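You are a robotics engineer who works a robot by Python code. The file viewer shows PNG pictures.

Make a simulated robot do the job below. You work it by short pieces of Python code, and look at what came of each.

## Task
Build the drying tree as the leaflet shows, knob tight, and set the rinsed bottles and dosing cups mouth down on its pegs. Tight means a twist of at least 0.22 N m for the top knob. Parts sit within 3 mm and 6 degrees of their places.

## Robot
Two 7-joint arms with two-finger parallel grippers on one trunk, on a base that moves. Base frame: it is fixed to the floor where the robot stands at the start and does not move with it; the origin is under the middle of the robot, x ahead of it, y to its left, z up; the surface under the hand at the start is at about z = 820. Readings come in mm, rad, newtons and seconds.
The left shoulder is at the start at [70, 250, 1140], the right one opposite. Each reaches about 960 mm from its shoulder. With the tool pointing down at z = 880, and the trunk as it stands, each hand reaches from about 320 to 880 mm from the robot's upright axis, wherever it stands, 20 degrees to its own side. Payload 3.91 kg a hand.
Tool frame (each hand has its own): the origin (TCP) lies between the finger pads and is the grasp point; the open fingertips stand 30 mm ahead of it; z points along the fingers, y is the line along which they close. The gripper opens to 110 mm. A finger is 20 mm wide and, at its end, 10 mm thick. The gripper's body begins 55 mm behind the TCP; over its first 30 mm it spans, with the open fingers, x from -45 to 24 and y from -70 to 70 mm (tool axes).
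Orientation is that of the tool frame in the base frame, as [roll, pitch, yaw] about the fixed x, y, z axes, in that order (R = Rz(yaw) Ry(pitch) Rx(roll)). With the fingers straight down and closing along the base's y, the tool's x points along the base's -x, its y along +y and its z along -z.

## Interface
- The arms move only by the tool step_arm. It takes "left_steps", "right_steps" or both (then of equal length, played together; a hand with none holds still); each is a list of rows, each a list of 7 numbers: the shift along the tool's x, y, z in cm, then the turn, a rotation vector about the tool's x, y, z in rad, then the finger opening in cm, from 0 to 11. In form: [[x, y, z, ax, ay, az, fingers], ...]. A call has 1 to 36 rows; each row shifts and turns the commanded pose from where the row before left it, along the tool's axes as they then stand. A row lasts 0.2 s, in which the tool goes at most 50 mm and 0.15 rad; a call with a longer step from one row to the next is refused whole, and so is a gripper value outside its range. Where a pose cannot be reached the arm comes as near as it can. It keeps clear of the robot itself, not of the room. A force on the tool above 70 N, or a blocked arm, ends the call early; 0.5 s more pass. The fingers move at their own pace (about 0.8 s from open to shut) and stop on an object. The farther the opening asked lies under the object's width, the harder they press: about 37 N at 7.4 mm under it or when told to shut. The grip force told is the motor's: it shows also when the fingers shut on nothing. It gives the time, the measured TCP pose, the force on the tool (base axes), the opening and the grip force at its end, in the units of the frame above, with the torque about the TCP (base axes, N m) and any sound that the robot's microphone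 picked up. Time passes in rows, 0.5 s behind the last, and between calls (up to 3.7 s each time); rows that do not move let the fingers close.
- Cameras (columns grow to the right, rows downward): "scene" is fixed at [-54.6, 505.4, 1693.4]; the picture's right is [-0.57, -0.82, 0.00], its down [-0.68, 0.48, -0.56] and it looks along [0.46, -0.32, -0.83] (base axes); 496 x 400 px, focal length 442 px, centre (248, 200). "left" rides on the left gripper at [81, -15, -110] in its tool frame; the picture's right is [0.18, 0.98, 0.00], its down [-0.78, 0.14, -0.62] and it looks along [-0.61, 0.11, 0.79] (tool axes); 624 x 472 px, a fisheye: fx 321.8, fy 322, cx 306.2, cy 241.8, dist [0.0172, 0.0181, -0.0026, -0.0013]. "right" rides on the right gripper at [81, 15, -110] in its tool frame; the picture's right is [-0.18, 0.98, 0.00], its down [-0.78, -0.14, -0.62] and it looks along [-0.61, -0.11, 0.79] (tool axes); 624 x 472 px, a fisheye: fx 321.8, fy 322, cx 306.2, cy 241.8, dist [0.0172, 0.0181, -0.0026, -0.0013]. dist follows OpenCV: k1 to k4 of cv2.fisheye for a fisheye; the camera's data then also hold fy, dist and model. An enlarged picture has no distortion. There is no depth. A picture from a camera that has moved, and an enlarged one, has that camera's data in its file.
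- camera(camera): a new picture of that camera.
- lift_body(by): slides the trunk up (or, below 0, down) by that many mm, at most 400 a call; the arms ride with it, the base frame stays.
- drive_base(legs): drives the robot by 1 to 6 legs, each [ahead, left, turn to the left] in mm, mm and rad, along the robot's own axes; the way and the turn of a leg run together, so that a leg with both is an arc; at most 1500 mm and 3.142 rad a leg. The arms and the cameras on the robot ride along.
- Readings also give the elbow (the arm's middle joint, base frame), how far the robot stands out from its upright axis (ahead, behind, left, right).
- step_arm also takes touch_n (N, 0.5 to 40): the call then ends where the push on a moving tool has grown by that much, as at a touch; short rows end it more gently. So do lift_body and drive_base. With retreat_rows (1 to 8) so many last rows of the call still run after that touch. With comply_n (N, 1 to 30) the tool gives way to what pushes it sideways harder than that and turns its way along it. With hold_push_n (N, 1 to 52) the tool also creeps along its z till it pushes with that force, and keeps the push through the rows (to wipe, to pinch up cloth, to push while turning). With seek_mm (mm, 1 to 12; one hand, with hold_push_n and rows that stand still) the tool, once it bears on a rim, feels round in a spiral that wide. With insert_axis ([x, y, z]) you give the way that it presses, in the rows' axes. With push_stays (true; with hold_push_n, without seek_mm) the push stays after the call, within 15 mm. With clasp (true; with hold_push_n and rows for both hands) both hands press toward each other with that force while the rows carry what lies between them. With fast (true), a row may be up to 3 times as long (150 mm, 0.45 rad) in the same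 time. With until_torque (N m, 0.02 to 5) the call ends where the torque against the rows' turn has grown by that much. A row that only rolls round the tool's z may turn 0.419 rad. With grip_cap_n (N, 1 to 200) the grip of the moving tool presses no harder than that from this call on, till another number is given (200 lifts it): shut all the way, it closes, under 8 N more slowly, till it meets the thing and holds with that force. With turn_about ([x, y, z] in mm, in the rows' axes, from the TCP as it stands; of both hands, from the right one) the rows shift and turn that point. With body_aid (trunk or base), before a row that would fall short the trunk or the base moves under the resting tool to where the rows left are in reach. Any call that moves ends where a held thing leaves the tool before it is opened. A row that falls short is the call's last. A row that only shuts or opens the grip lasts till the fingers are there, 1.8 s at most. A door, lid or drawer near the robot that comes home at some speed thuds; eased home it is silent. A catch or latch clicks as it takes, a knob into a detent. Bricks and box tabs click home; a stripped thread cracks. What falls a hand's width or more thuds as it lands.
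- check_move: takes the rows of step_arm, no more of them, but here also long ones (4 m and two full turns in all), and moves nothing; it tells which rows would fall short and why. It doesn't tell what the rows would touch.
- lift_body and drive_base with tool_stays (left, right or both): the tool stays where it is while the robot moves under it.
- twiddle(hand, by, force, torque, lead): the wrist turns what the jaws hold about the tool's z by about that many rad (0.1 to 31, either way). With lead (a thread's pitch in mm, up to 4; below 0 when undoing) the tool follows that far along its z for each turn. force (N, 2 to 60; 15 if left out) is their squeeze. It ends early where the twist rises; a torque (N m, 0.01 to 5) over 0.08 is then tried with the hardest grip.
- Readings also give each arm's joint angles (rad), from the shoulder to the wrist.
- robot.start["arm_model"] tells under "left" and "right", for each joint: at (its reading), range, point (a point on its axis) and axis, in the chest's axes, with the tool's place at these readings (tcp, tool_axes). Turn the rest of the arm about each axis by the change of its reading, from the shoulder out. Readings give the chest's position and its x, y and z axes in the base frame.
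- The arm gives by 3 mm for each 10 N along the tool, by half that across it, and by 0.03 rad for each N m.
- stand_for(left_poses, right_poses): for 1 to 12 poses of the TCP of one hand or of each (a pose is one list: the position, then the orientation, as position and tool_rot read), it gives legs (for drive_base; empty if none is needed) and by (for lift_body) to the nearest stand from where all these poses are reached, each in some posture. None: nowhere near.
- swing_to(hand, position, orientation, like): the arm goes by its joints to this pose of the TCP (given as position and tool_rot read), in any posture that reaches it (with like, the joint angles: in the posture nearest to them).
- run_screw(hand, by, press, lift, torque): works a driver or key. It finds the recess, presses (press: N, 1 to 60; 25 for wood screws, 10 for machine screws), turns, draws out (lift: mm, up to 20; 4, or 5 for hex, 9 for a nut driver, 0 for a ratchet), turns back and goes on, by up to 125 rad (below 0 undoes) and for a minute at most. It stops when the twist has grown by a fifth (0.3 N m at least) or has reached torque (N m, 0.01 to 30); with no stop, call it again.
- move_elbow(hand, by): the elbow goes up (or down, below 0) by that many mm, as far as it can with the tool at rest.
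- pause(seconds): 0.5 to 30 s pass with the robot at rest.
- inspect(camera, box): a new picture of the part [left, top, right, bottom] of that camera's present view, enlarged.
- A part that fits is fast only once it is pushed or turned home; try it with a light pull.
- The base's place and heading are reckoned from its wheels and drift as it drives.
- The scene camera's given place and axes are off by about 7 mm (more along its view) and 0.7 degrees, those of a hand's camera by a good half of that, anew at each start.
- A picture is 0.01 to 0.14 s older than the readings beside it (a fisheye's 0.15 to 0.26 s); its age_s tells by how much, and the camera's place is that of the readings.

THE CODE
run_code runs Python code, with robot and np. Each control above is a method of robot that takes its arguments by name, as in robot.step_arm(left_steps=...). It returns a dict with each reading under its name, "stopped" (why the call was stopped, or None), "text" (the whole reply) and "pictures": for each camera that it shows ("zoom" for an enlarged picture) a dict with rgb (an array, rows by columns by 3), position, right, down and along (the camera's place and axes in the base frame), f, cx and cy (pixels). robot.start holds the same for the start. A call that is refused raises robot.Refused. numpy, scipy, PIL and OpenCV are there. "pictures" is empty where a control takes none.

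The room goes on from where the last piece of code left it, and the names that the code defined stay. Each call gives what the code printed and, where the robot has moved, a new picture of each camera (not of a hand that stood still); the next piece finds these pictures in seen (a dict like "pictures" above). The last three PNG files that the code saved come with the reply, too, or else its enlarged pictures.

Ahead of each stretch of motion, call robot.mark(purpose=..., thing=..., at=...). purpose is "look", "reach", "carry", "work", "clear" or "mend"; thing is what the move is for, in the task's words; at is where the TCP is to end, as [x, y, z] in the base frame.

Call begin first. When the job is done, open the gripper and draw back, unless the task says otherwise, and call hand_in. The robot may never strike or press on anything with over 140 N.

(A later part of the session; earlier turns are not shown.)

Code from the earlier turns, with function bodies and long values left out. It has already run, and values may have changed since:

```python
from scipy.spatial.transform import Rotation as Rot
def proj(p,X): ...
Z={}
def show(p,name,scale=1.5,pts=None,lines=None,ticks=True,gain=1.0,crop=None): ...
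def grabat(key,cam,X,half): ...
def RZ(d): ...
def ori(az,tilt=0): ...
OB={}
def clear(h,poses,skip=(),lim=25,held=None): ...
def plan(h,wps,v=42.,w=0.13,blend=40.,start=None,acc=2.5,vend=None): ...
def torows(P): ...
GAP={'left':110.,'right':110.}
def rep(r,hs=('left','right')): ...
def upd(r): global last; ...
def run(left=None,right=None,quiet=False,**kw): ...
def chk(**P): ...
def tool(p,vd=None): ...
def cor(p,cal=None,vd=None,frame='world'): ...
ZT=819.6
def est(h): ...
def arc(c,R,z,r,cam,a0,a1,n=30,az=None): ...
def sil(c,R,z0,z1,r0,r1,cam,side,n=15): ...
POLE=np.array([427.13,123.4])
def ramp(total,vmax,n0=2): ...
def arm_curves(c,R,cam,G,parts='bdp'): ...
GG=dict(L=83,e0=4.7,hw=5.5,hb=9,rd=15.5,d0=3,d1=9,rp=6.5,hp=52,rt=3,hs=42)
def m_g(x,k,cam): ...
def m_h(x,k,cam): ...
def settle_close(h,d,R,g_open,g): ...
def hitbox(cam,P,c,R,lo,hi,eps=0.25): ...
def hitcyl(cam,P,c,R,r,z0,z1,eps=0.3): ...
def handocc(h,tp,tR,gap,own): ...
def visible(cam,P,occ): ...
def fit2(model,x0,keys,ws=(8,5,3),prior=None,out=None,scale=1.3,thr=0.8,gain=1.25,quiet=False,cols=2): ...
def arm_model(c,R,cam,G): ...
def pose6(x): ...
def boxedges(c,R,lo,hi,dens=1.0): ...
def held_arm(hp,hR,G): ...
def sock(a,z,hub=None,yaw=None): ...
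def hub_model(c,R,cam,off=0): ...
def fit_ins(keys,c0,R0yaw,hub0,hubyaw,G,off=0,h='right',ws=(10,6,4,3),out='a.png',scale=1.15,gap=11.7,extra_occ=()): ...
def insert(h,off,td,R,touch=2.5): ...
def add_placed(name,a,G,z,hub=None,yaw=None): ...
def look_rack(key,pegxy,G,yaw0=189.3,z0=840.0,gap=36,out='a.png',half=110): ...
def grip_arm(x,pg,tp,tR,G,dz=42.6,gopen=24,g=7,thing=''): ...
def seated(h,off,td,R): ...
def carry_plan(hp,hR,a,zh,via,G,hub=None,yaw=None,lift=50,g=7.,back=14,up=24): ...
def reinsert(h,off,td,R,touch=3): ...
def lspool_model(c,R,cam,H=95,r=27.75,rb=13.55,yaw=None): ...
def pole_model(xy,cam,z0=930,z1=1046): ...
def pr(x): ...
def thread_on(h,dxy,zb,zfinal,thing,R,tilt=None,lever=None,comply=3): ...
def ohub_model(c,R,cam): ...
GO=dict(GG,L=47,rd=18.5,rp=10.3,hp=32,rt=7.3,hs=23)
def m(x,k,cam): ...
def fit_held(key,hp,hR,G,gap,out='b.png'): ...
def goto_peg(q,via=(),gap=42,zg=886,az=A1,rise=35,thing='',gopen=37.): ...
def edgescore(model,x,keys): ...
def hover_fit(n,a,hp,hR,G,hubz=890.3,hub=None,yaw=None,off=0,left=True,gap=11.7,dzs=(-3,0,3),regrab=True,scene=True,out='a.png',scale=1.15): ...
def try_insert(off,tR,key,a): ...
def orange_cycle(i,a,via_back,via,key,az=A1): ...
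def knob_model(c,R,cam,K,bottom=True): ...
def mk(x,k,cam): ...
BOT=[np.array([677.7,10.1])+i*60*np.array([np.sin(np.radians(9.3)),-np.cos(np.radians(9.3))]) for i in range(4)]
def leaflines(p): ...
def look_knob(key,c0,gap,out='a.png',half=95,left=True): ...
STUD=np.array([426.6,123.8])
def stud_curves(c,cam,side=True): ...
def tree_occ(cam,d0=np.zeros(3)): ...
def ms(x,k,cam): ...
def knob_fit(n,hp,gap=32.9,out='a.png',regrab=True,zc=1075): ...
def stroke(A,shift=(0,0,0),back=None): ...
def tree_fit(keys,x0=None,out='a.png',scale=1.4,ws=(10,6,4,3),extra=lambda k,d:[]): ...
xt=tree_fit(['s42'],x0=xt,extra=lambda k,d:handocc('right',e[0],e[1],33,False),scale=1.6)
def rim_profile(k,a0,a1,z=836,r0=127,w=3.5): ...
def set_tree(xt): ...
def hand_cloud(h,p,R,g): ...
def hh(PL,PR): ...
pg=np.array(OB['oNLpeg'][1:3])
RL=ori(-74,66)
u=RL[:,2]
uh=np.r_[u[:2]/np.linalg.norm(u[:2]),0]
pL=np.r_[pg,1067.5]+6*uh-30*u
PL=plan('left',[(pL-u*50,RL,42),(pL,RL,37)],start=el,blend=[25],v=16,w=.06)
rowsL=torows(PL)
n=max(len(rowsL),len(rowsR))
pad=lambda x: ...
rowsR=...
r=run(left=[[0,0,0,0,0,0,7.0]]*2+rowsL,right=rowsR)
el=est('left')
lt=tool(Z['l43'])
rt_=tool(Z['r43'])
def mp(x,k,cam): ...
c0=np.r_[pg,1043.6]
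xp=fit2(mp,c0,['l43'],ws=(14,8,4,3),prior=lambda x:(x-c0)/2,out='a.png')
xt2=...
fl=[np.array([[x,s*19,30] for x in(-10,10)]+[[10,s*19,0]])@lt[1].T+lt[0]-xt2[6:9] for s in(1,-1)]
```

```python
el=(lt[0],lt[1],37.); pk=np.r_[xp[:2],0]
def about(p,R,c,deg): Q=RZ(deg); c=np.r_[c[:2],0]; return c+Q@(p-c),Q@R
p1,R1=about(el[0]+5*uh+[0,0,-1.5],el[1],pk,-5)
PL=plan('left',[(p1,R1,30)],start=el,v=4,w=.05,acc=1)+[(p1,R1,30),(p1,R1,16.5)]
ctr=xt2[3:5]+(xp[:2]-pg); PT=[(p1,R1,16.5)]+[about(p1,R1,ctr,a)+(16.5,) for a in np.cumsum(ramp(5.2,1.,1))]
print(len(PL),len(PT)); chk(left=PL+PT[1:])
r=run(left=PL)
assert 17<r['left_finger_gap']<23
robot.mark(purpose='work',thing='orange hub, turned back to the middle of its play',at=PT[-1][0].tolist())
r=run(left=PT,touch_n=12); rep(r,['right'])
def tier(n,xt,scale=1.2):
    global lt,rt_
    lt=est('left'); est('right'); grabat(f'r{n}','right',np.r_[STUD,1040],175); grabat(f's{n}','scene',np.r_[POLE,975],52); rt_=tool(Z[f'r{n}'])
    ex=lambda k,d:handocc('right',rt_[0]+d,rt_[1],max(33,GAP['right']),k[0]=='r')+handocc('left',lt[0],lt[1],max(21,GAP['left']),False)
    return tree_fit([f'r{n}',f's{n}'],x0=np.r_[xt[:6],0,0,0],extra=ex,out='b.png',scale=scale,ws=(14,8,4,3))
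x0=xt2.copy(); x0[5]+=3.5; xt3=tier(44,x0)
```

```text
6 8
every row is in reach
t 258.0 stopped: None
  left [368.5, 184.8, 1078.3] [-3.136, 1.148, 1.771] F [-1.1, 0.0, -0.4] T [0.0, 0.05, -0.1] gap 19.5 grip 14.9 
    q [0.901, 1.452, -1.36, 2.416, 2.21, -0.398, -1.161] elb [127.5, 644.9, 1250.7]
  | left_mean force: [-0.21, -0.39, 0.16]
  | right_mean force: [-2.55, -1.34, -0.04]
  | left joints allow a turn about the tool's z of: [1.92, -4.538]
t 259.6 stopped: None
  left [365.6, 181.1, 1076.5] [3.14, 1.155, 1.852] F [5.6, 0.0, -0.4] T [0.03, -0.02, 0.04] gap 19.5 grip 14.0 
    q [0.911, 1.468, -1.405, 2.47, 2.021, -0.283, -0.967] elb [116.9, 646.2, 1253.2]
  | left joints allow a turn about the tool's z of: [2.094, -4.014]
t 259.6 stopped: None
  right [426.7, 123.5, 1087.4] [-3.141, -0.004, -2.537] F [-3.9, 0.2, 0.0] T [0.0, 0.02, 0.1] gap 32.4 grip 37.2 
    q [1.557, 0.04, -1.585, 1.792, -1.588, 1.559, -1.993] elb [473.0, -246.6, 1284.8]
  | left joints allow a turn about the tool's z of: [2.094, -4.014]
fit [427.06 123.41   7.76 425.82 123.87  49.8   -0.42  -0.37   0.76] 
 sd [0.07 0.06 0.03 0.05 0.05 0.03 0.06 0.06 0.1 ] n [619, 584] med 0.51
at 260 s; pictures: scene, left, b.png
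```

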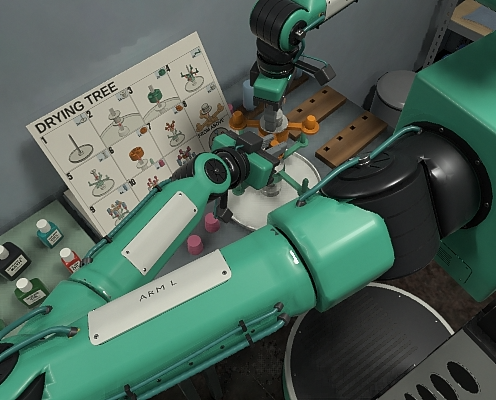

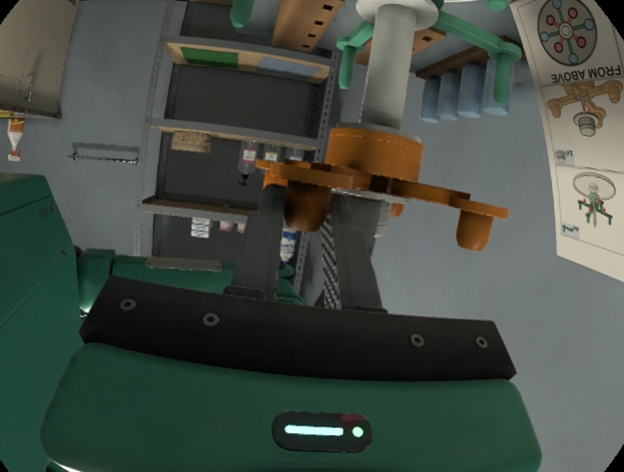

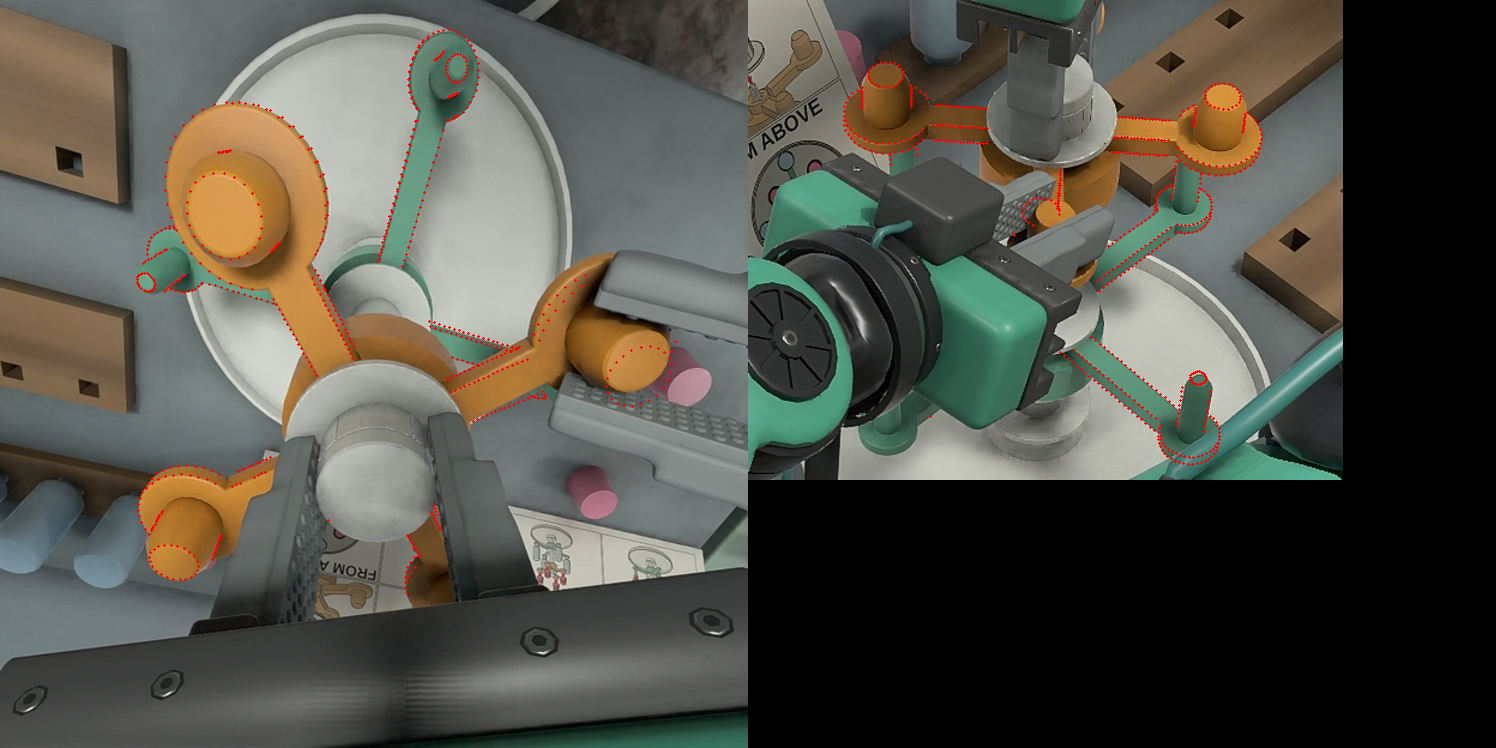

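```python
p1,R1=lt[0],lt[1]; rin=np.r_[(ctr-p1[:2]-25*uh[:2]),0]; rin/=np.linalg.norm(rin)
def arcrows(deg,frac,inward=0.,g=16.5,v=1.):
    c=np.cumsum(ramp(deg,v,1)); P=[(p1,R1,g)]; tip=p1+R1@[5,0,21]
    for a in c:
        t2,_=about(tip,R1,ctr,a); R2=RZ(a*frac)@R1; P.append((t2-R2@[5,0,21]+rin*inward*a/deg,R2,g))
    return P
for frac in(1,.6,.3,0):
    PT=arcrows(4.5,frac,.6); t=robot.check_move(left_steps=[[float(v) for v in q] for q in torows(PT)])['text']; print(frac,t)
    if t.startswith('every'): break
r=run(left=PT,touch_n=8); rep(r,['right'])
x0=xt3.copy(); x0[5]+=3; xt4=tier(45,x0)
```

```text
1 every row is in reach
t 261.5 stopped: None
  left [360.7, 176.8, 1078.6] [3.138, 1.149, 1.928] F [3.3, 3.3, 2.2] T [0.05, -0.07, 0.04] gap 19.5 grip 14.1 
    q [0.941, 1.471, -1.464, 2.515, 1.621, -0.202, -0.56] elb [117.3, 646.9, 1254.9]
  | left joints allow a turn about the tool's z of: [2.443, -3.491]
t 261.5 stopped: None
  right [426.7, 123.5, 1087.4] [-3.141, -0.004, -2.537] F [-2.8, -0.7, 0.0] T [0.0, -0.02, 0.11] gap 32.4 grip 36.8 
    q [1.557, 0.04, -1.585, 1.791, -1.588, 1.559, -1.995] elb [473.0, -246.6, 1284.8]
  | left joints allow a turn about the tool's z of: [2.443, -3.491]
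fit [427.02 123.35   8.96 425.65 123.67  52.35  -0.45  -0.31   0.78] 
 sd [0.07 0.07 0.03 0.06 0.05 0.04 0.06 0.06 0.11] n [566, 560] med 0.5
at 262 s; pictures: scene, left, b.png
```

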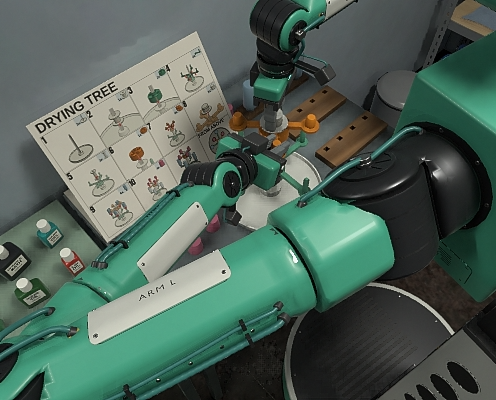

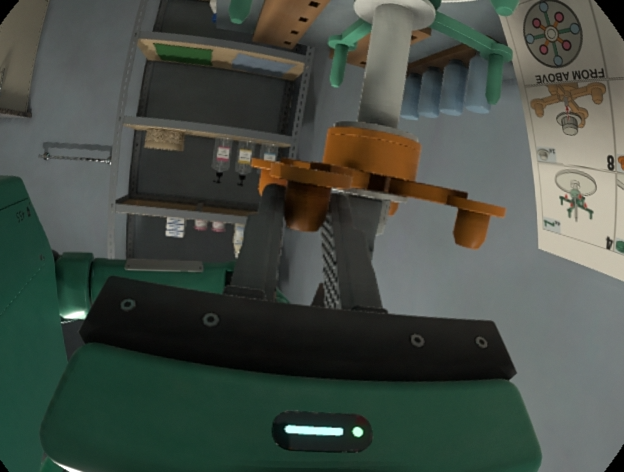

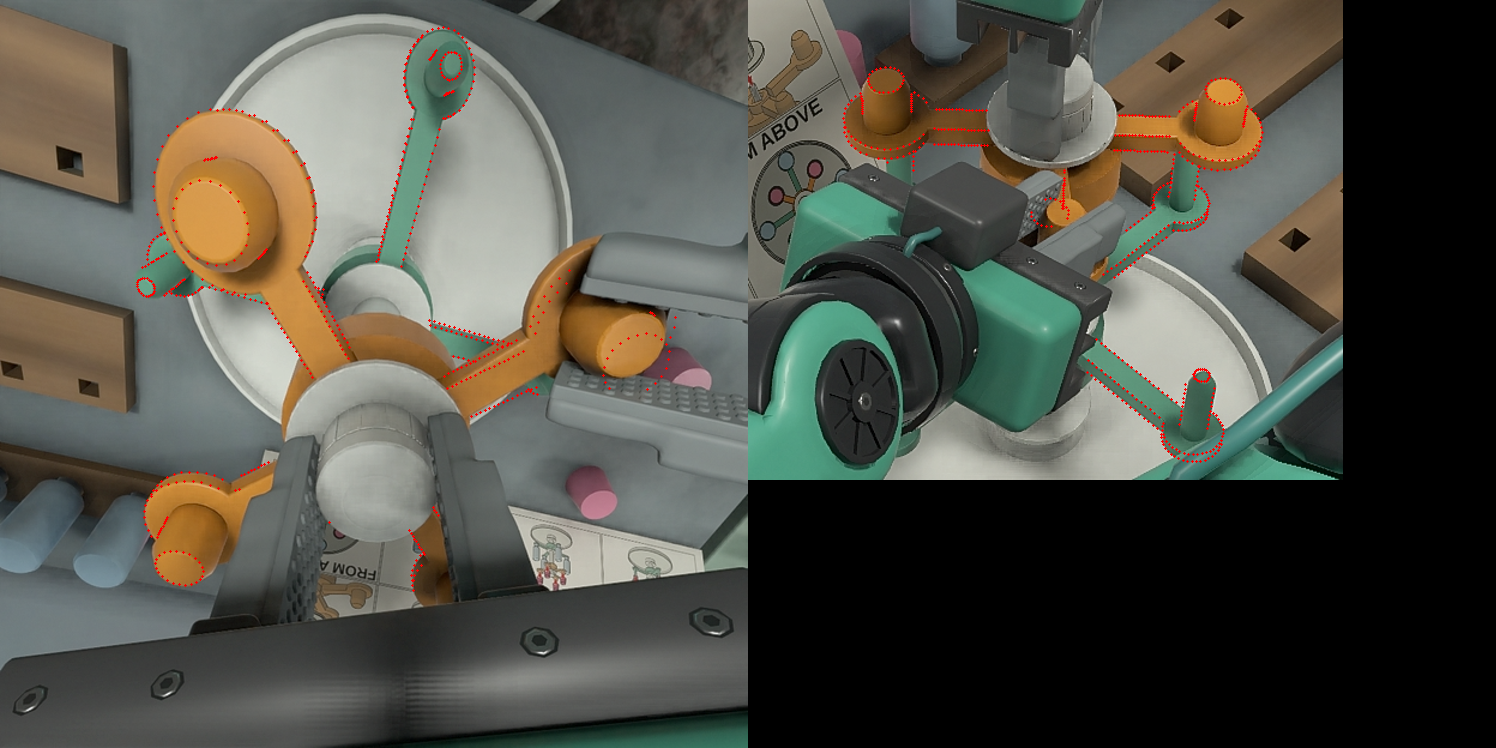

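```python
e=est('right'); robot.mark(purpose='work',thing='knob',at=e[0].tolist())
r=run(right=[[0,0,0,0,0,.025,2.5]]+[[0,0,0,0,0,.05,2.5]]*25,hold_push_n=10,until_torque=.33); rep(r,['left'])
xt5=tier(46,xt4)
```

```text
t 267.9 stopped: None
  right [426.0, 123.3, 1086.1] [3.141, -0.001, 2.482] F [-1.2, -0.3, 11.0] T [-0.05, 0.08, 0.38] gap 32.4 grip 36.1 
    q [1.546, 0.042, -1.576, 1.791, -1.597, 1.566, -0.731] elb [467.2, -241.9, 1277.5]
  | right joints allow a turn about the tool's z of: [3.84, -2.269]
t 267.9 stopped: None
  left [361.0, 175.9, 1076.4] [3.139, 1.15, 1.926] F [2.6, 1.9, 1.4] T [0.01, -0.13, 0.02] gap 19.5 grip 14.5 
    q [0.939, 1.47, -1.466, 2.515, 1.621, -0.201, -0.562] elb [117.4, 647.0, 1256.9]
  | right joints allow a turn about the tool's z of: [3.84, -2.269]
fit [428.13 122.7    8.92 426.11 123.11  52.71   0.35  -0.54  -0.15] 
 sd [0.07 0.07 0.04 0.07 0.06 0.03 0.08 0.07 0.09] n [565, 536] med 0.62
at 268 s; pictures: scene, right, b.png
```

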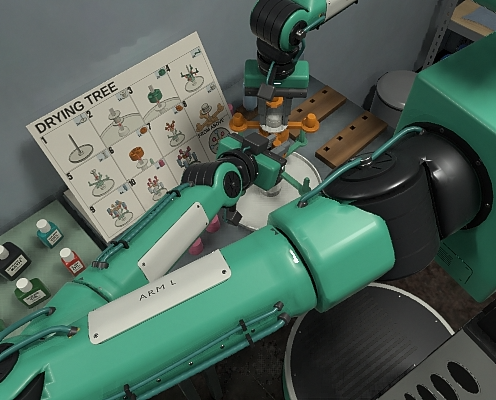

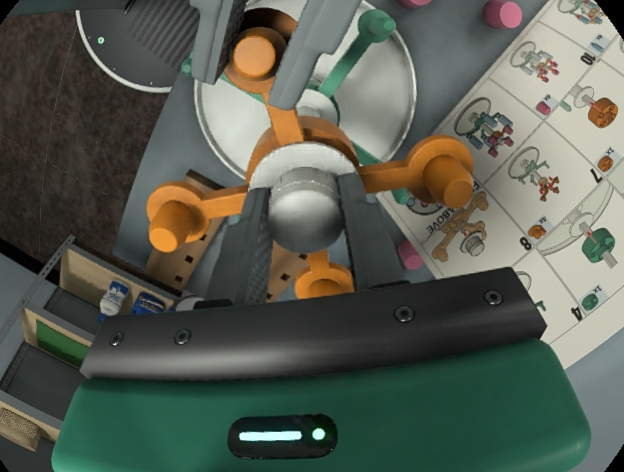

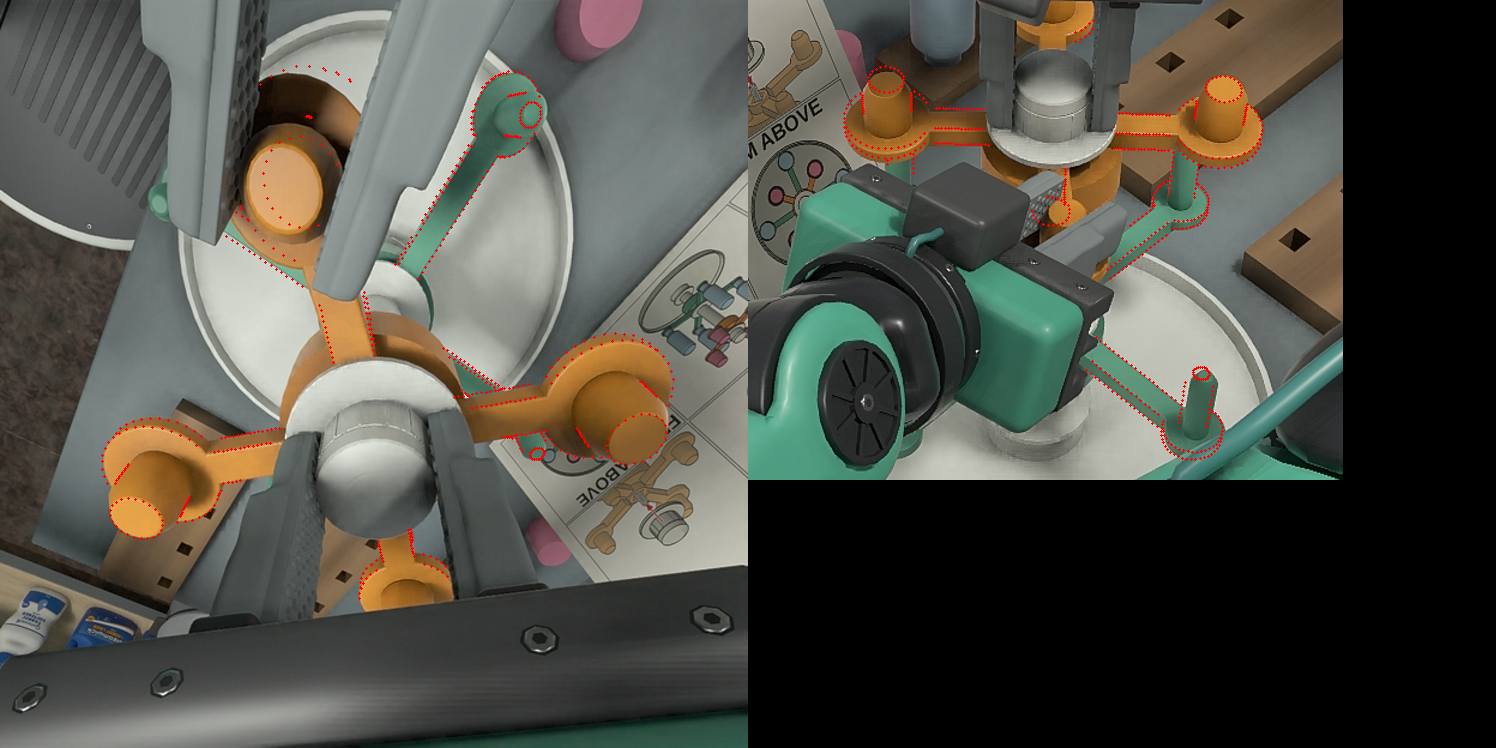

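```python
r=run(right=[[0,0,0,0,0,.03,2.5]]+[[0,0,0,0,0,.06,2.5]]*12+[[0,0,0,0,0,.03,2.5]],hold_push_n=10,until_torque=.3); rep(r,['left'])
xt6=tier(47,xt5)
```

```text
t 268.9 stopped: stopped in row 3 (right hand): the torque grew by the amount asked; the commanded pose is now the measured one
  right [427.8, 123.7, 1087.1] [-3.141, -0.001, 2.429] F [-1.9, -3.5, 0.7] T [0.06, 0.03, -0.05] gap 32.1 grip 36.4 
    q [1.546, 0.042, -1.576, 1.791, -1.597, 1.569, -0.679] elb [472.0, -246.4, 1279.2]
  | right joints allow a turn about the tool's z of: [3.665, -2.269]
  | stopped in row 3 (right hand): the torque grew by the amount asked; the commanded pose is now the measured one
t 268.9 stopped: stopped in row 3 (right hand): the torque grew by the amount asked; the commanded pose is now the measured one
  left [361.1, 175.8, 1076.6] [3.14, 1.149, 1.926] F [-0.1, 0.5, -0.3] T [0.02, 0.01, -0.09] gap 19.5 grip 14.5 
    q [0.939, 1.471, -1.464, 2.515, 1.632, -0.204, -0.571] elb [119.2, 647.8, 1255.6]
  | right joints allow a turn about the tool's z of: [3.665, -2.269]
  | stopped in row 3 (right hand): the torque grew by the amount asked; the commanded pose is now the measured one
fit [426.57 123.51  10.11 425.44 123.46  54.58  -1.29   0.35   0.52] 
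 sd [0.06 0.06 0.03 0.06 0.05 0.03 0.07 0.06 0.09] n [570, 572] med 0.49
at 269 s; pictures: scene, right, b.png
```

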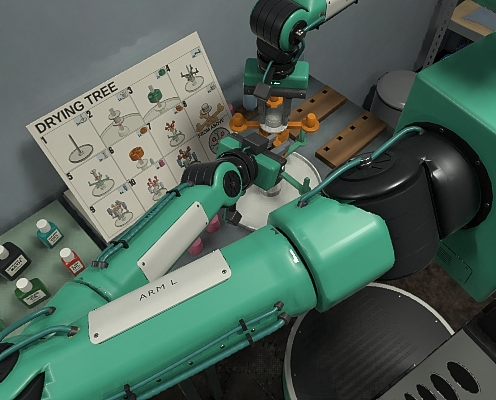

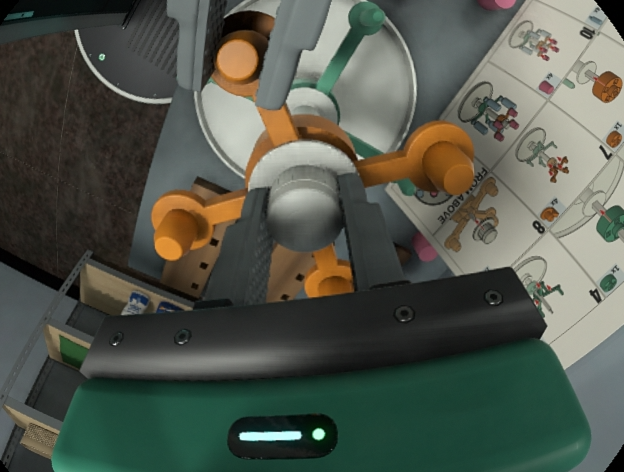

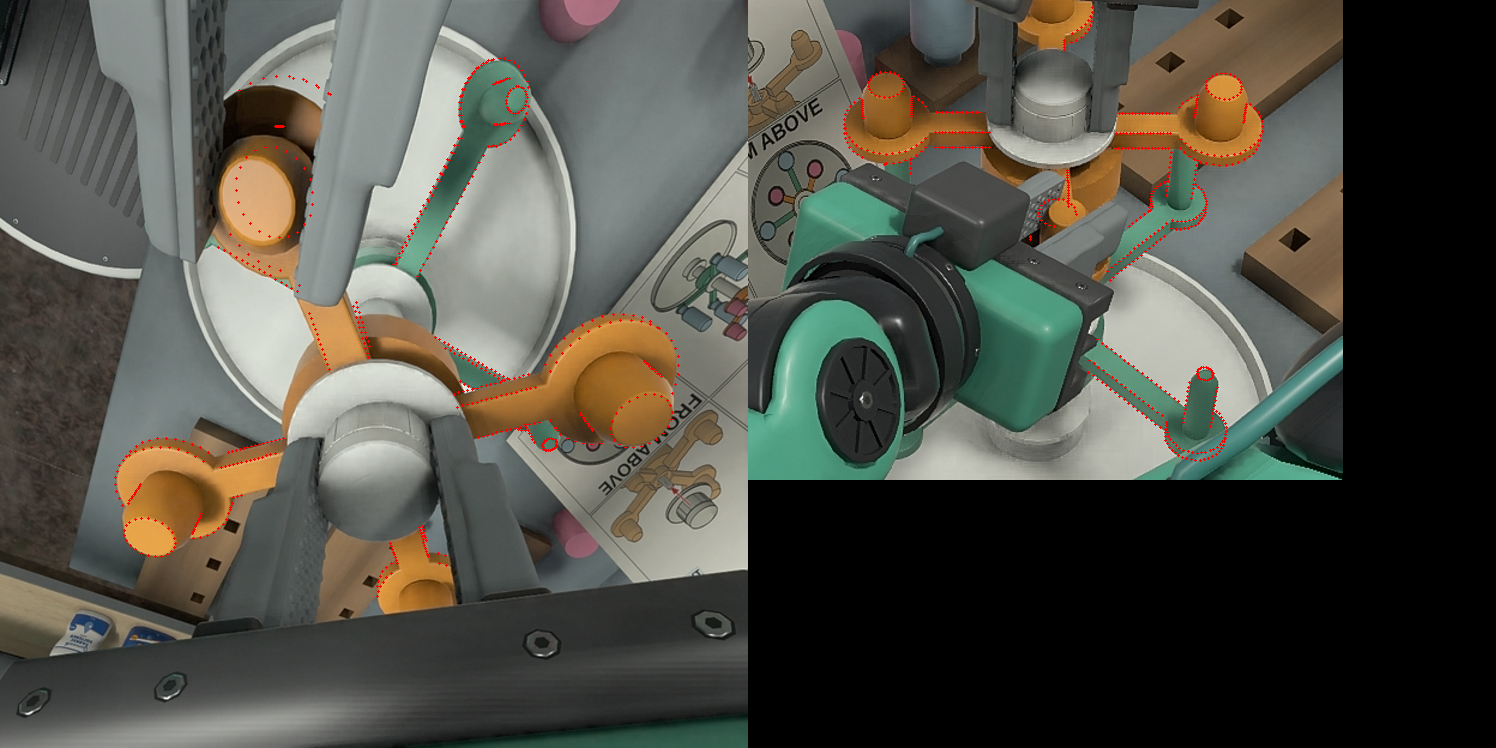

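```python
r=run(right=[[0,0,0,0,0,.03,2.5]]+[[0,0,0,0,0,.06,2.5]]*12+[[0,0,0,0,0,.03,2.5]],hold_push_n=8,until_torque=.6); rep(r,['left'])
xt6=tier(48,xt6)
```

```text
t 270.1 stopped: stopped in row 3 (right hand): the torque grew by the amount asked; the commanded pose is now the measured one
  right [427.8, 123.6, 1086.9] [-3.141, 0.001, 2.368] F [-4.2, -2.2, -0.5] T [0.01, -0.04, -0.12] gap 32.5 grip 36.9 
    q [1.546, 0.04, -1.576, 1.789, -1.597, 1.569, -0.62] elb [472.8, -246.2, 1279.7]
  | right joints allow a turn about the tool's z of: [3.665, -2.269]
  | stopped in row 3 (right hand): the torque grew by the amount asked; the commanded pose is now the measured one
t 270.1 stopped: stopped in row 3 (right hand): the torque grew by the amount asked; the commanded pose is now the measured one
  left [361.0, 175.8, 1076.6] [3.14, 1.151, 1.926] F [1.0, 0.1, 0.1] T [-0.02, 0.0, -0.04] gap 19.5 grip 14.3 
    q [0.939, 1.471, -1.464, 2.515, 1.634, -0.202, -0.572] elb [119.2, 647.8, 1255.6]
  | right joints allow a turn about the tool's z of: [3.665, -2.269]
  | stopped in row 3 (right hand): the torque grew by the amount asked; the commanded pose is now the measured one
fit [426.53 123.56  10.26 425.4  123.52  54.94  -0.79  -0.09   0.33] 
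 sd [0.06 0.06 0.03 0.05 0.05 0.03 0.06 0.06 0.09] n [565, 566] med 0.45
at 270 s; pictures: scene, right, b.png
```

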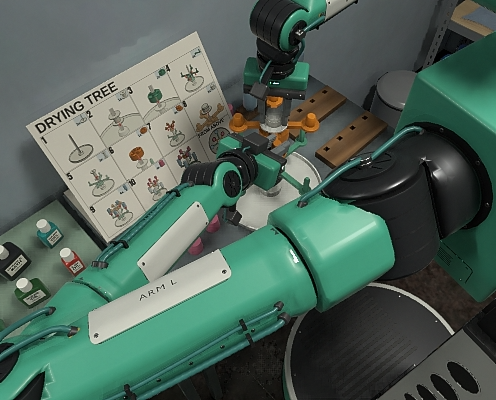

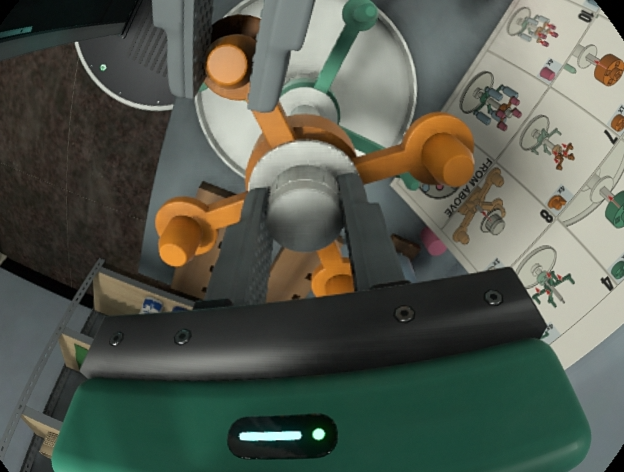

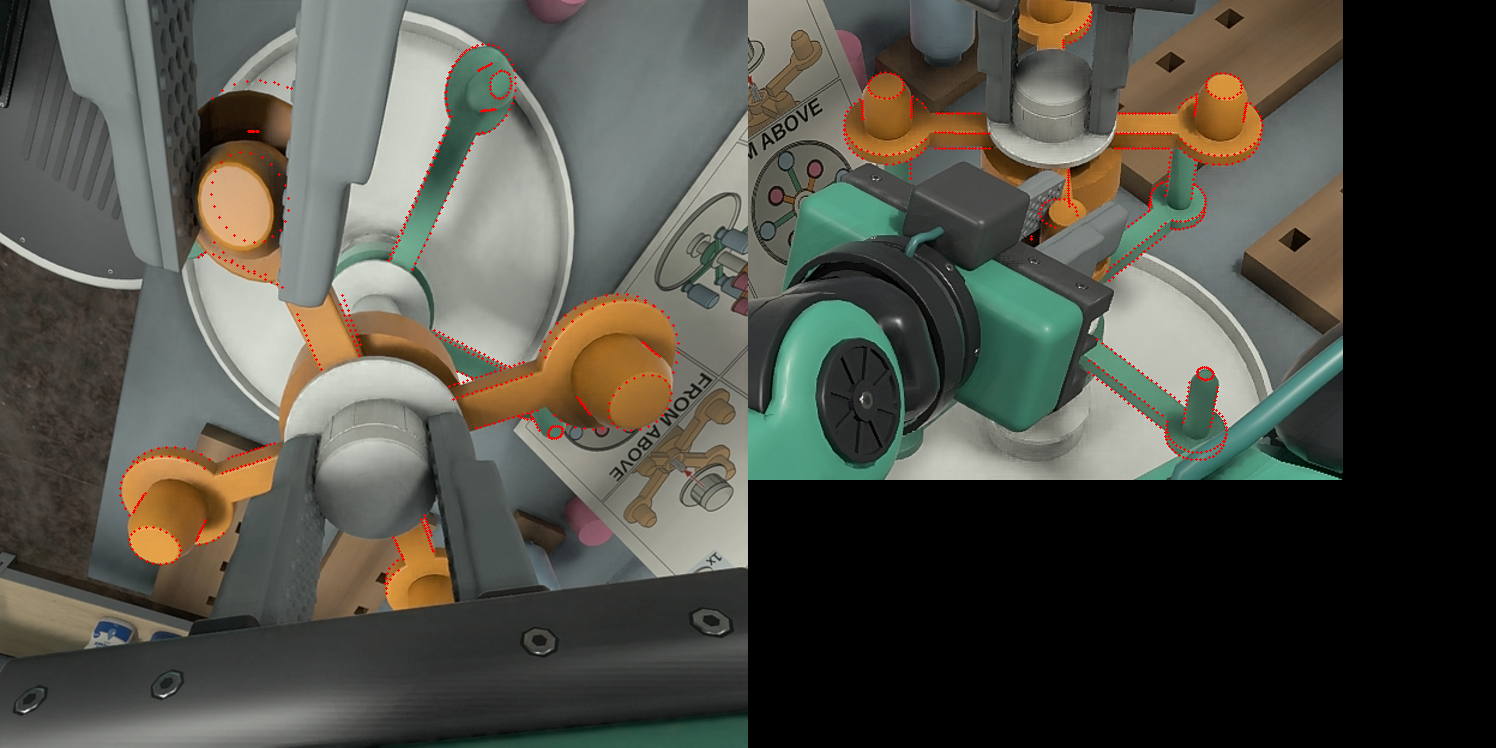

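```python
def arms_fit(keys,xt,extra,which=('o',),out='a.png',scale=1.2,init=None):
    hk=[k for k in keys if k[0]!='s']; res={}
    A=[(t,a) for t in which for a in(0,90,180,270)]
    def pose(t,a,y):
        G,z,c,yw=(GG,914.3,xt[0:2],xt[2]) if t=='g' else (GO,1043.4,xt[3:5],xt[5])
        cs,Rs=sock(a,z,np.array(c),yw); return cs+Rs@y[:3],Rs@RZ(y[3])@Rot.from_euler('xy',y[4:6],degrees=True).as_matrix(),G
    def m(x,k,cam):
        d=xt[6+3*hk.index(k):9+3*hk.index(k)] if k in hk else np.zeros(3); o=[];oc=[]
        for i,(t,a) in enumerate(A):
            c,R,G=pose(t,a,x[6*i:6*i+6]); q,w=arm_model(c,R,cam+d,G); o+=q; oc+=w
        if 'o' not in which:
            for a in(0,90,180,270): oc+=arm_model(*pose('o',a,np.zeros(6))[:2],cam+d,GO)[1]
        I=np.eye(3); oc+=[('c',np.r_[xt[3:5],0],I,30.8,1019.5,1043.4),('c',np.r_[xt[3:5],0],I,28,1043,1057.6),('c',np.r_[xt[3:5],0],I,16.5,1043,1081),('c',np.r_[xt[0:2],0],I,30.8,890.3,914.2),('c',np.r_[xt[0:2],0],I,28,924.5,928.5),('c',np.r_[xt[0:2],0],I,14,914,1019.5)]
        return o,oc+extra(k,d),d
    x0=np.zeros(6*len(A)) if init is None else init
    x=fit2(m,x0,keys,ws=(12,7,4,3),prior=lambda x:(x.reshape(-1,6)/[.4,.4,.4,3,1.5,1.5]).ravel(),out=out,scale=scale,quiet=True)
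    for i,(t,a) in enumerate(A):
        c,R,G=pose(t,a,x[6*i:6*i+6]); p=c+R@[G['L'],0,0]; cc=xt[0:2] if t=='g' else xt[3:5]
        print(t,a,x[6*i:6*i+6].round(2),'peg',p.round(1),'angle',(np.degrees(np.arctan2(p[1]-cc[1],p[0]-cc[0]))-a+180)%360-180); res[t,a]=(p,R)
    return res
ex=lambda k,d:handocc('right',rt_[0]+d,rt_[1],33,k[0]=='r')+handocc('left',lt[0],lt[1],21,False)
i0=np.zeros(24); i0[9]=3
res=arms_fit(['r48','s48'],xt6,ex,init=i0)
```

```text
o 0 [-0.19 -0.31  0.57  0.24 -0.83  0.75] peg [ 466.2  181.5 1043.3] angle 54.85473884003221
o 90 [-0.23  0.03  0.22  3.81 -0.06 -0.04] peg [ 365.6  161.4 1043.7] angle 57.652264675304366
o 180 [-0.09  0.19  0.21  0.06  0.54  0.68] peg [ 384.8   65.3 1043. ] angle 55.1339831436498
o 270 [ 0.04  0.1   0.01 -0.36 -0.12  0.01] peg [ 483.5   82.5 1043.4] angle 54.761838924214544
at 270 s; pictures: a.png
```

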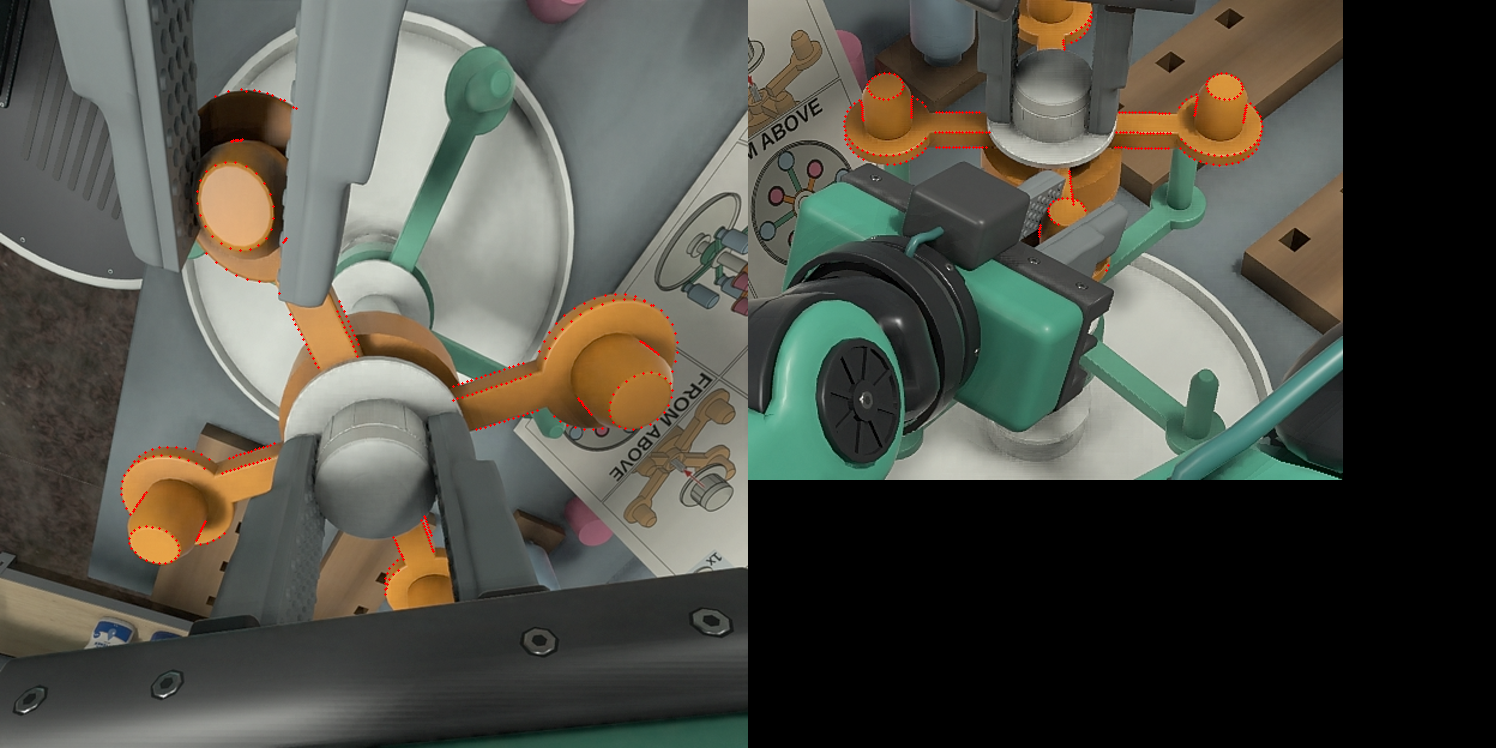

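```python
xt=np.r_[426.8,123.5,10.0,425.6,123.6,54.7]; set_tree(xt); OB['knob']=('cyl',*xt[3:5],16.5,1053,1081); OB['knobf']=('cyl',*xt[3:5],28,1053,1057.6)
OB['wall']=('box',(783+50)*np.cos(np.radians(9.3)),(783+50)*np.sin(np.radians(9.3)),9.3,50,900,0,2000)
OB['brack']=('box',*(BOT[0]+BOT[3])/2,9.3,25.5,122,ZT,833.6)
for k in('grack','orack'): print(OB[k])
el=est('left'); er=est('right'); ten=sock(90,1043.4,xt6[3:5],xt6[5])[0]
PL=[(el[0],el[1],16.5)]+[about(el[0],el[1],ten,-a)+(16.5,) for a in np.cumsum(ramp(4.0,2,1))]
p1,R1=PL[-1][:2]; PL+=[(p1,R1,16.5),(p1,R1,36.)]; n0=len(PL)
C1=np.array([423.,290.]); AZC=-80
PL+=plan('left',[(p1-R1[:,2]*42+[0,0,4],R1,40),([385,300,1035],ori(-76,25),48),(np.r_[C1+[0,3],950],ori(AZC),50),(np.r_[C1,892],ori(AZC),50)],start=PL[-1],blend=[18,40,25],v=36,w=.14)[1:]
AZB=-40
PR=[(er[0],er[1],25.)]*(n0-1)+[(er[0],er[1],46.)]
PR+=plan('right',[(er[0]+[0,0,55],er[1],50),([560,55,1125],ori(AZB),54),(np.r_[BOT[0],1020],ori(AZB),54),(np.r_[BOT[0],957],ori(AZB),54)],start=PR[-1],blend=[20,60,30],v=40)[1:]
print(len(PL),len(PR)); print(clear('left',PL[n0-1:],lim=20)); print(clear('right',PR[n0-1:],lim=20)); print(hh(PL,PR)); chk(left=PL); chk(right=PR)
for i,b in enumerate(BOT): print(i,clear('right',[(np.r_[b,915],ori(AZB),48)],skip=(f'b{i+1}',),lim=25))
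print(clear('left',[(np.r_[C1,862],ori(AZC),46)],skip=('c1',),lim=25))
```

```text
('box', 432.2, -142.6, 9.3, 36, 104, 819.6, 848.5)
('box', 570.5, -120, 9.3, 36, 104, 819.6, 848.5)
20 19
[(3.0, 'oNLdisc', 'finger', 0), (4.8, 'oNLbar', 'finger', 0), (6.6, 'oNLpeg', 'finger', 0), (11.7, 'c1', 'finger', 14), (14.7, 'gLpeg', 'boss', 14), (19.7, 'knobf', 'finger', 0)]
[(-0.3, 'knobf', 'finger', 0), (4.5, 'oFLbar', 'finger', 0), (4.6, 'oNRbar', 'finger', 0), (5.3, 'knob', 'finger', 0), (11.0, 'ohubb', 'finger', 0), (11.4, 'b1', 'finger', 13), (13.8, 'ohub', 'finger', 0), (14.5, 'pole', 'finger', 0), (15.6, 'oNLbar', 'finger', 0), (16.7, 'oFRbar', 'finger', 0), (18.0, 'oFLdisc', 'finger', 0), (18.4, 'b2', 'finger', 13)]
[ 38.  39.  39.  39.  39.  38.  41.  54.  96. 138. 167. 193. 214. 227. 234. 232. 216. 208. 208. 207.]
every row is in reach
every row is in reach
0 [(15.5, 'b2', 'finger', 0)]
1 [(15.5, 'b1', 'finger', 0), (15.5, 'b3', 'finger', 0)]
2 [(15.5, 'b2', 'finger', 0), (15.5, 'b4', 'finger', 0)]
3 [(15.5, 'b3', 'finger', 0)]
[(7.9, 'gLdisc', 'boss', 0), (12.4, 'table', 'finger', 0), (14.7, 'gLpeg', 'boss', 0), (15.8, 'gLbar', 'boss', 0)]
at 270 s; pictures: scene
```

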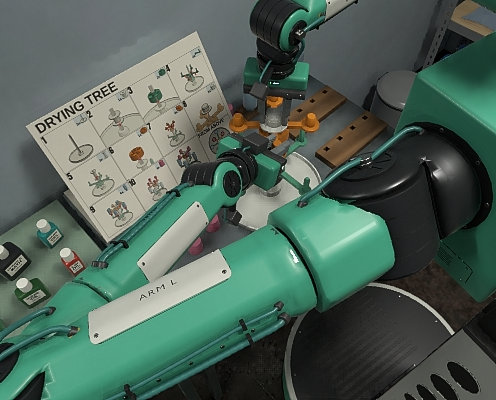

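```python
for az in range(-150,-10,10): print(az,clear('left',[(np.r_[C1,862],ori(az),46)],skip=('c1','table'),lim=20))
```

```text
-150 [(6.0, 'tray', 'finger', 0), (8.2, 'gLdisc', 'body', 0), (10.8, 'c2', 'finger', 0), (14.9, 'gLbar', 'body', 0), (15.7, 'gLpeg', 'body', 0), (19.3, 'gLdisc', 'boss', 0)]
-140 [(8.1, 'tray', 'finger', 0), (9.6, 'c2', 'finger', 0), (12.4, 'gLdisc', 'boss', 0), (16.7, 'gLdisc', 'body', 0), (19.5, 'gLpeg', 'boss', 0)]
-130 [(8.3, 'gLdisc', 'boss', 0), (11.0, 'c2', 'finger', 0), (11.4, 'tray', 'finger', 0), (15.1, 'gLpeg', 'boss', 0), (16.5, 'gLbar', 'boss', 0)]
-120 [(8.3, 'gLdisc', 'boss', 0), (14.6, 'gLbar', 'boss', 0), (14.9, 'c2', 'finger', 0), (15.1, 'gLpeg', 'boss', 0), (15.6, 'tray', 'finger', 0)]
-110 [(11.0, 'gLdisc', 'boss', 0), (17.3, 'gLbar', 'boss', 0), (18.0, 'gLpeg', 'boss', 0)]
-100 [(11.7, 'gLdisc', 'boss', 0), (18.6, 'gLbar', 'boss', 0), (18.7, 'gLpeg', 'boss', 0)]
-90 [(10.5, 'gLdisc', 'boss', 0), (17.4, 'gLpeg', 'boss', 0), (18.1, 'gLbar', 'boss', 0)]
-80 [(7.9, 'gLdisc', 'boss', 0), (14.7, 'gLpeg', 'boss', 0), (15.8, 'gLbar', 'boss', 0)]
-70 [(8.8, 'gLdisc', 'boss', 0), (15.0, 'gLbar', 'boss', 0), (15.7, 'gLpeg', 'boss', 0)]
-60 [(13.7, 'gLdisc', 'boss', 0), (15.0, 'gLdisc', 'body', 0), (17.1, 'tray', 'finger', 0), (19.7, 'gLbar', 'boss', 0)]
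-50 [(6.2, 'gLdisc', 'body', 0), (12.6, 'tray', 'finger', 0), (13.1, 'gLbar', 'body', 0), (13.7, 'gLpeg', 'body', 0), (19.9, 'gLdisc', 'finger', 0)]
-40 [(-0.8, 'gLdisc', 'body', 0), (6.0, 'gLpeg', 'body', 0), (7.3, 'gLbar', 'body', 0), (9.0, 'tray', 'finger', 0), (16.0, 'gLdisc', 'finger', 0)]
-30 [(-0.8, 'gLdisc', 'body', 0), (4.6, 'gLbar', 'body', 0), (6.0, 'gLpeg', 'body', 0), (6.5, 'tray', 'finger', 0), (14.8, 'gLdisc', 'finger', 0)]
-20 [(1.4, 'gLdisc', 'body', 0), (5.2, 'tray', 'finger', 0), (8.1, 'gLbar', 'body', 0), (8.9, 'gLpeg', 'body', 0), (16.4, 'gLdisc', 'finger', 0), (19.1, 'c2', 'finger', 0)]
at 270 s; pictures: none, as the robot has not moved
```

```python
AZC=-100
PL=PL[:n0]+plan('left',[(p1-R1[:,2]*42+[0,0,4],R1,40),([385,300,1035],ori(-88,25),48),(np.r_[C1+[0,3],950],ori(AZC),50),(np.r_[C1,892],ori(AZC),50)],start=PL[n0-1],blend=[18,40,25],v=36,w=.14)[1:]
up=er[0]+[0,0,.7]
PR=[(er[0],er[1],25.)]*(n0-2)+[(up,er[1],25.),(up,er[1],46.)]
PR+=plan('right',[(er[0]+[0,0,55],er[1],50),([560,55,1125],ori(AZB),54),(np.r_[BOT[0],1020],ori(AZB),54),(np.r_[BOT[0],957],ori(AZB),54)],start=PR[-1],blend=[20,60,30],v=40)[1:]
print(len(PL),len(PR)); print(clear('left',PL[n0:],lim=20)); chk(left=PL)
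robot.mark(purpose='clear',thing='knob and orange peg',at=(er[0]+[0,0,55]).tolist())
r=run(left=PL[:n0],right=PR[:n0],quiet=True); print(r['stopped'],r['left_contact_force'],r['right_contact_force'],r['left_finger_gap'],r['right_finger_gap'])
robot.mark(purpose='reach',thing='bottle 1 (right hand) and dosing cup 1 (left hand)',at=[*BOT[0],915])
r=run(left=PL[n0-1:],right=PR[n0-1:])
est('left'); est('right')
grabat('l49','left',np.r_[C1,840],80); grabat('r49','right',np.r_[BOT[0],885],110); grabat('s49','scene',np.r_[POLE,975],52); grabat('s49b','scene',np.r_[BOT[0],875],24)
show(Z['l49'],'a.png',1.2); show(Z['r49'],'b.png',1.3); show(Z['s49'],'c.png',1.8)
```

```text
20 19
[(6.3, 'oNLdisc', 'finger', 0), (6.9, 'oNLpeg', 'finger', 0), (10.1, 'oNLbar', 'finger', 0), (11.7, 'c1', 'finger', 13), (18.7, 'gLpeg', 'boss', 13)]
every row is in reach
None [0.2, -0.4, 0.8] [0.6, -0.5, -0.1] 35.6 46.4
t 275.4 stopped: None
  left [423.7, 290.0, 893.8] [3.139, -0.004, 1.394] F [-0.1, 0.0, -0.3] T [-0.02, -0.02, 0.01] gap 50.0 grip 0.1 
    q [0.948, 1.096, -1.457, 2.142, 1.08, -1.358, -0.663] elb [234.9, 597.7, 1172.1]
  right [677.7, 12.0, 955.3] [3.141, -0.003, 2.446] F [1.1, -0.5, -0.8] T [0.02, 0.03, 0.03] gap 53.9 grip 0.0 
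    q [1.381, 0.141, -1.641, 1.127, -1.702, 1.4, -1.443] elb [461.3, -287.2, 1211.0]
  | left joints allow a turn about the tool's z of: [2.443, -4.189]
  | right joints allow a turn about the tool's z of: [4.538, -1.396]
at 275 s; pictures: scene, right, left, a.png, b.png, c.png
```

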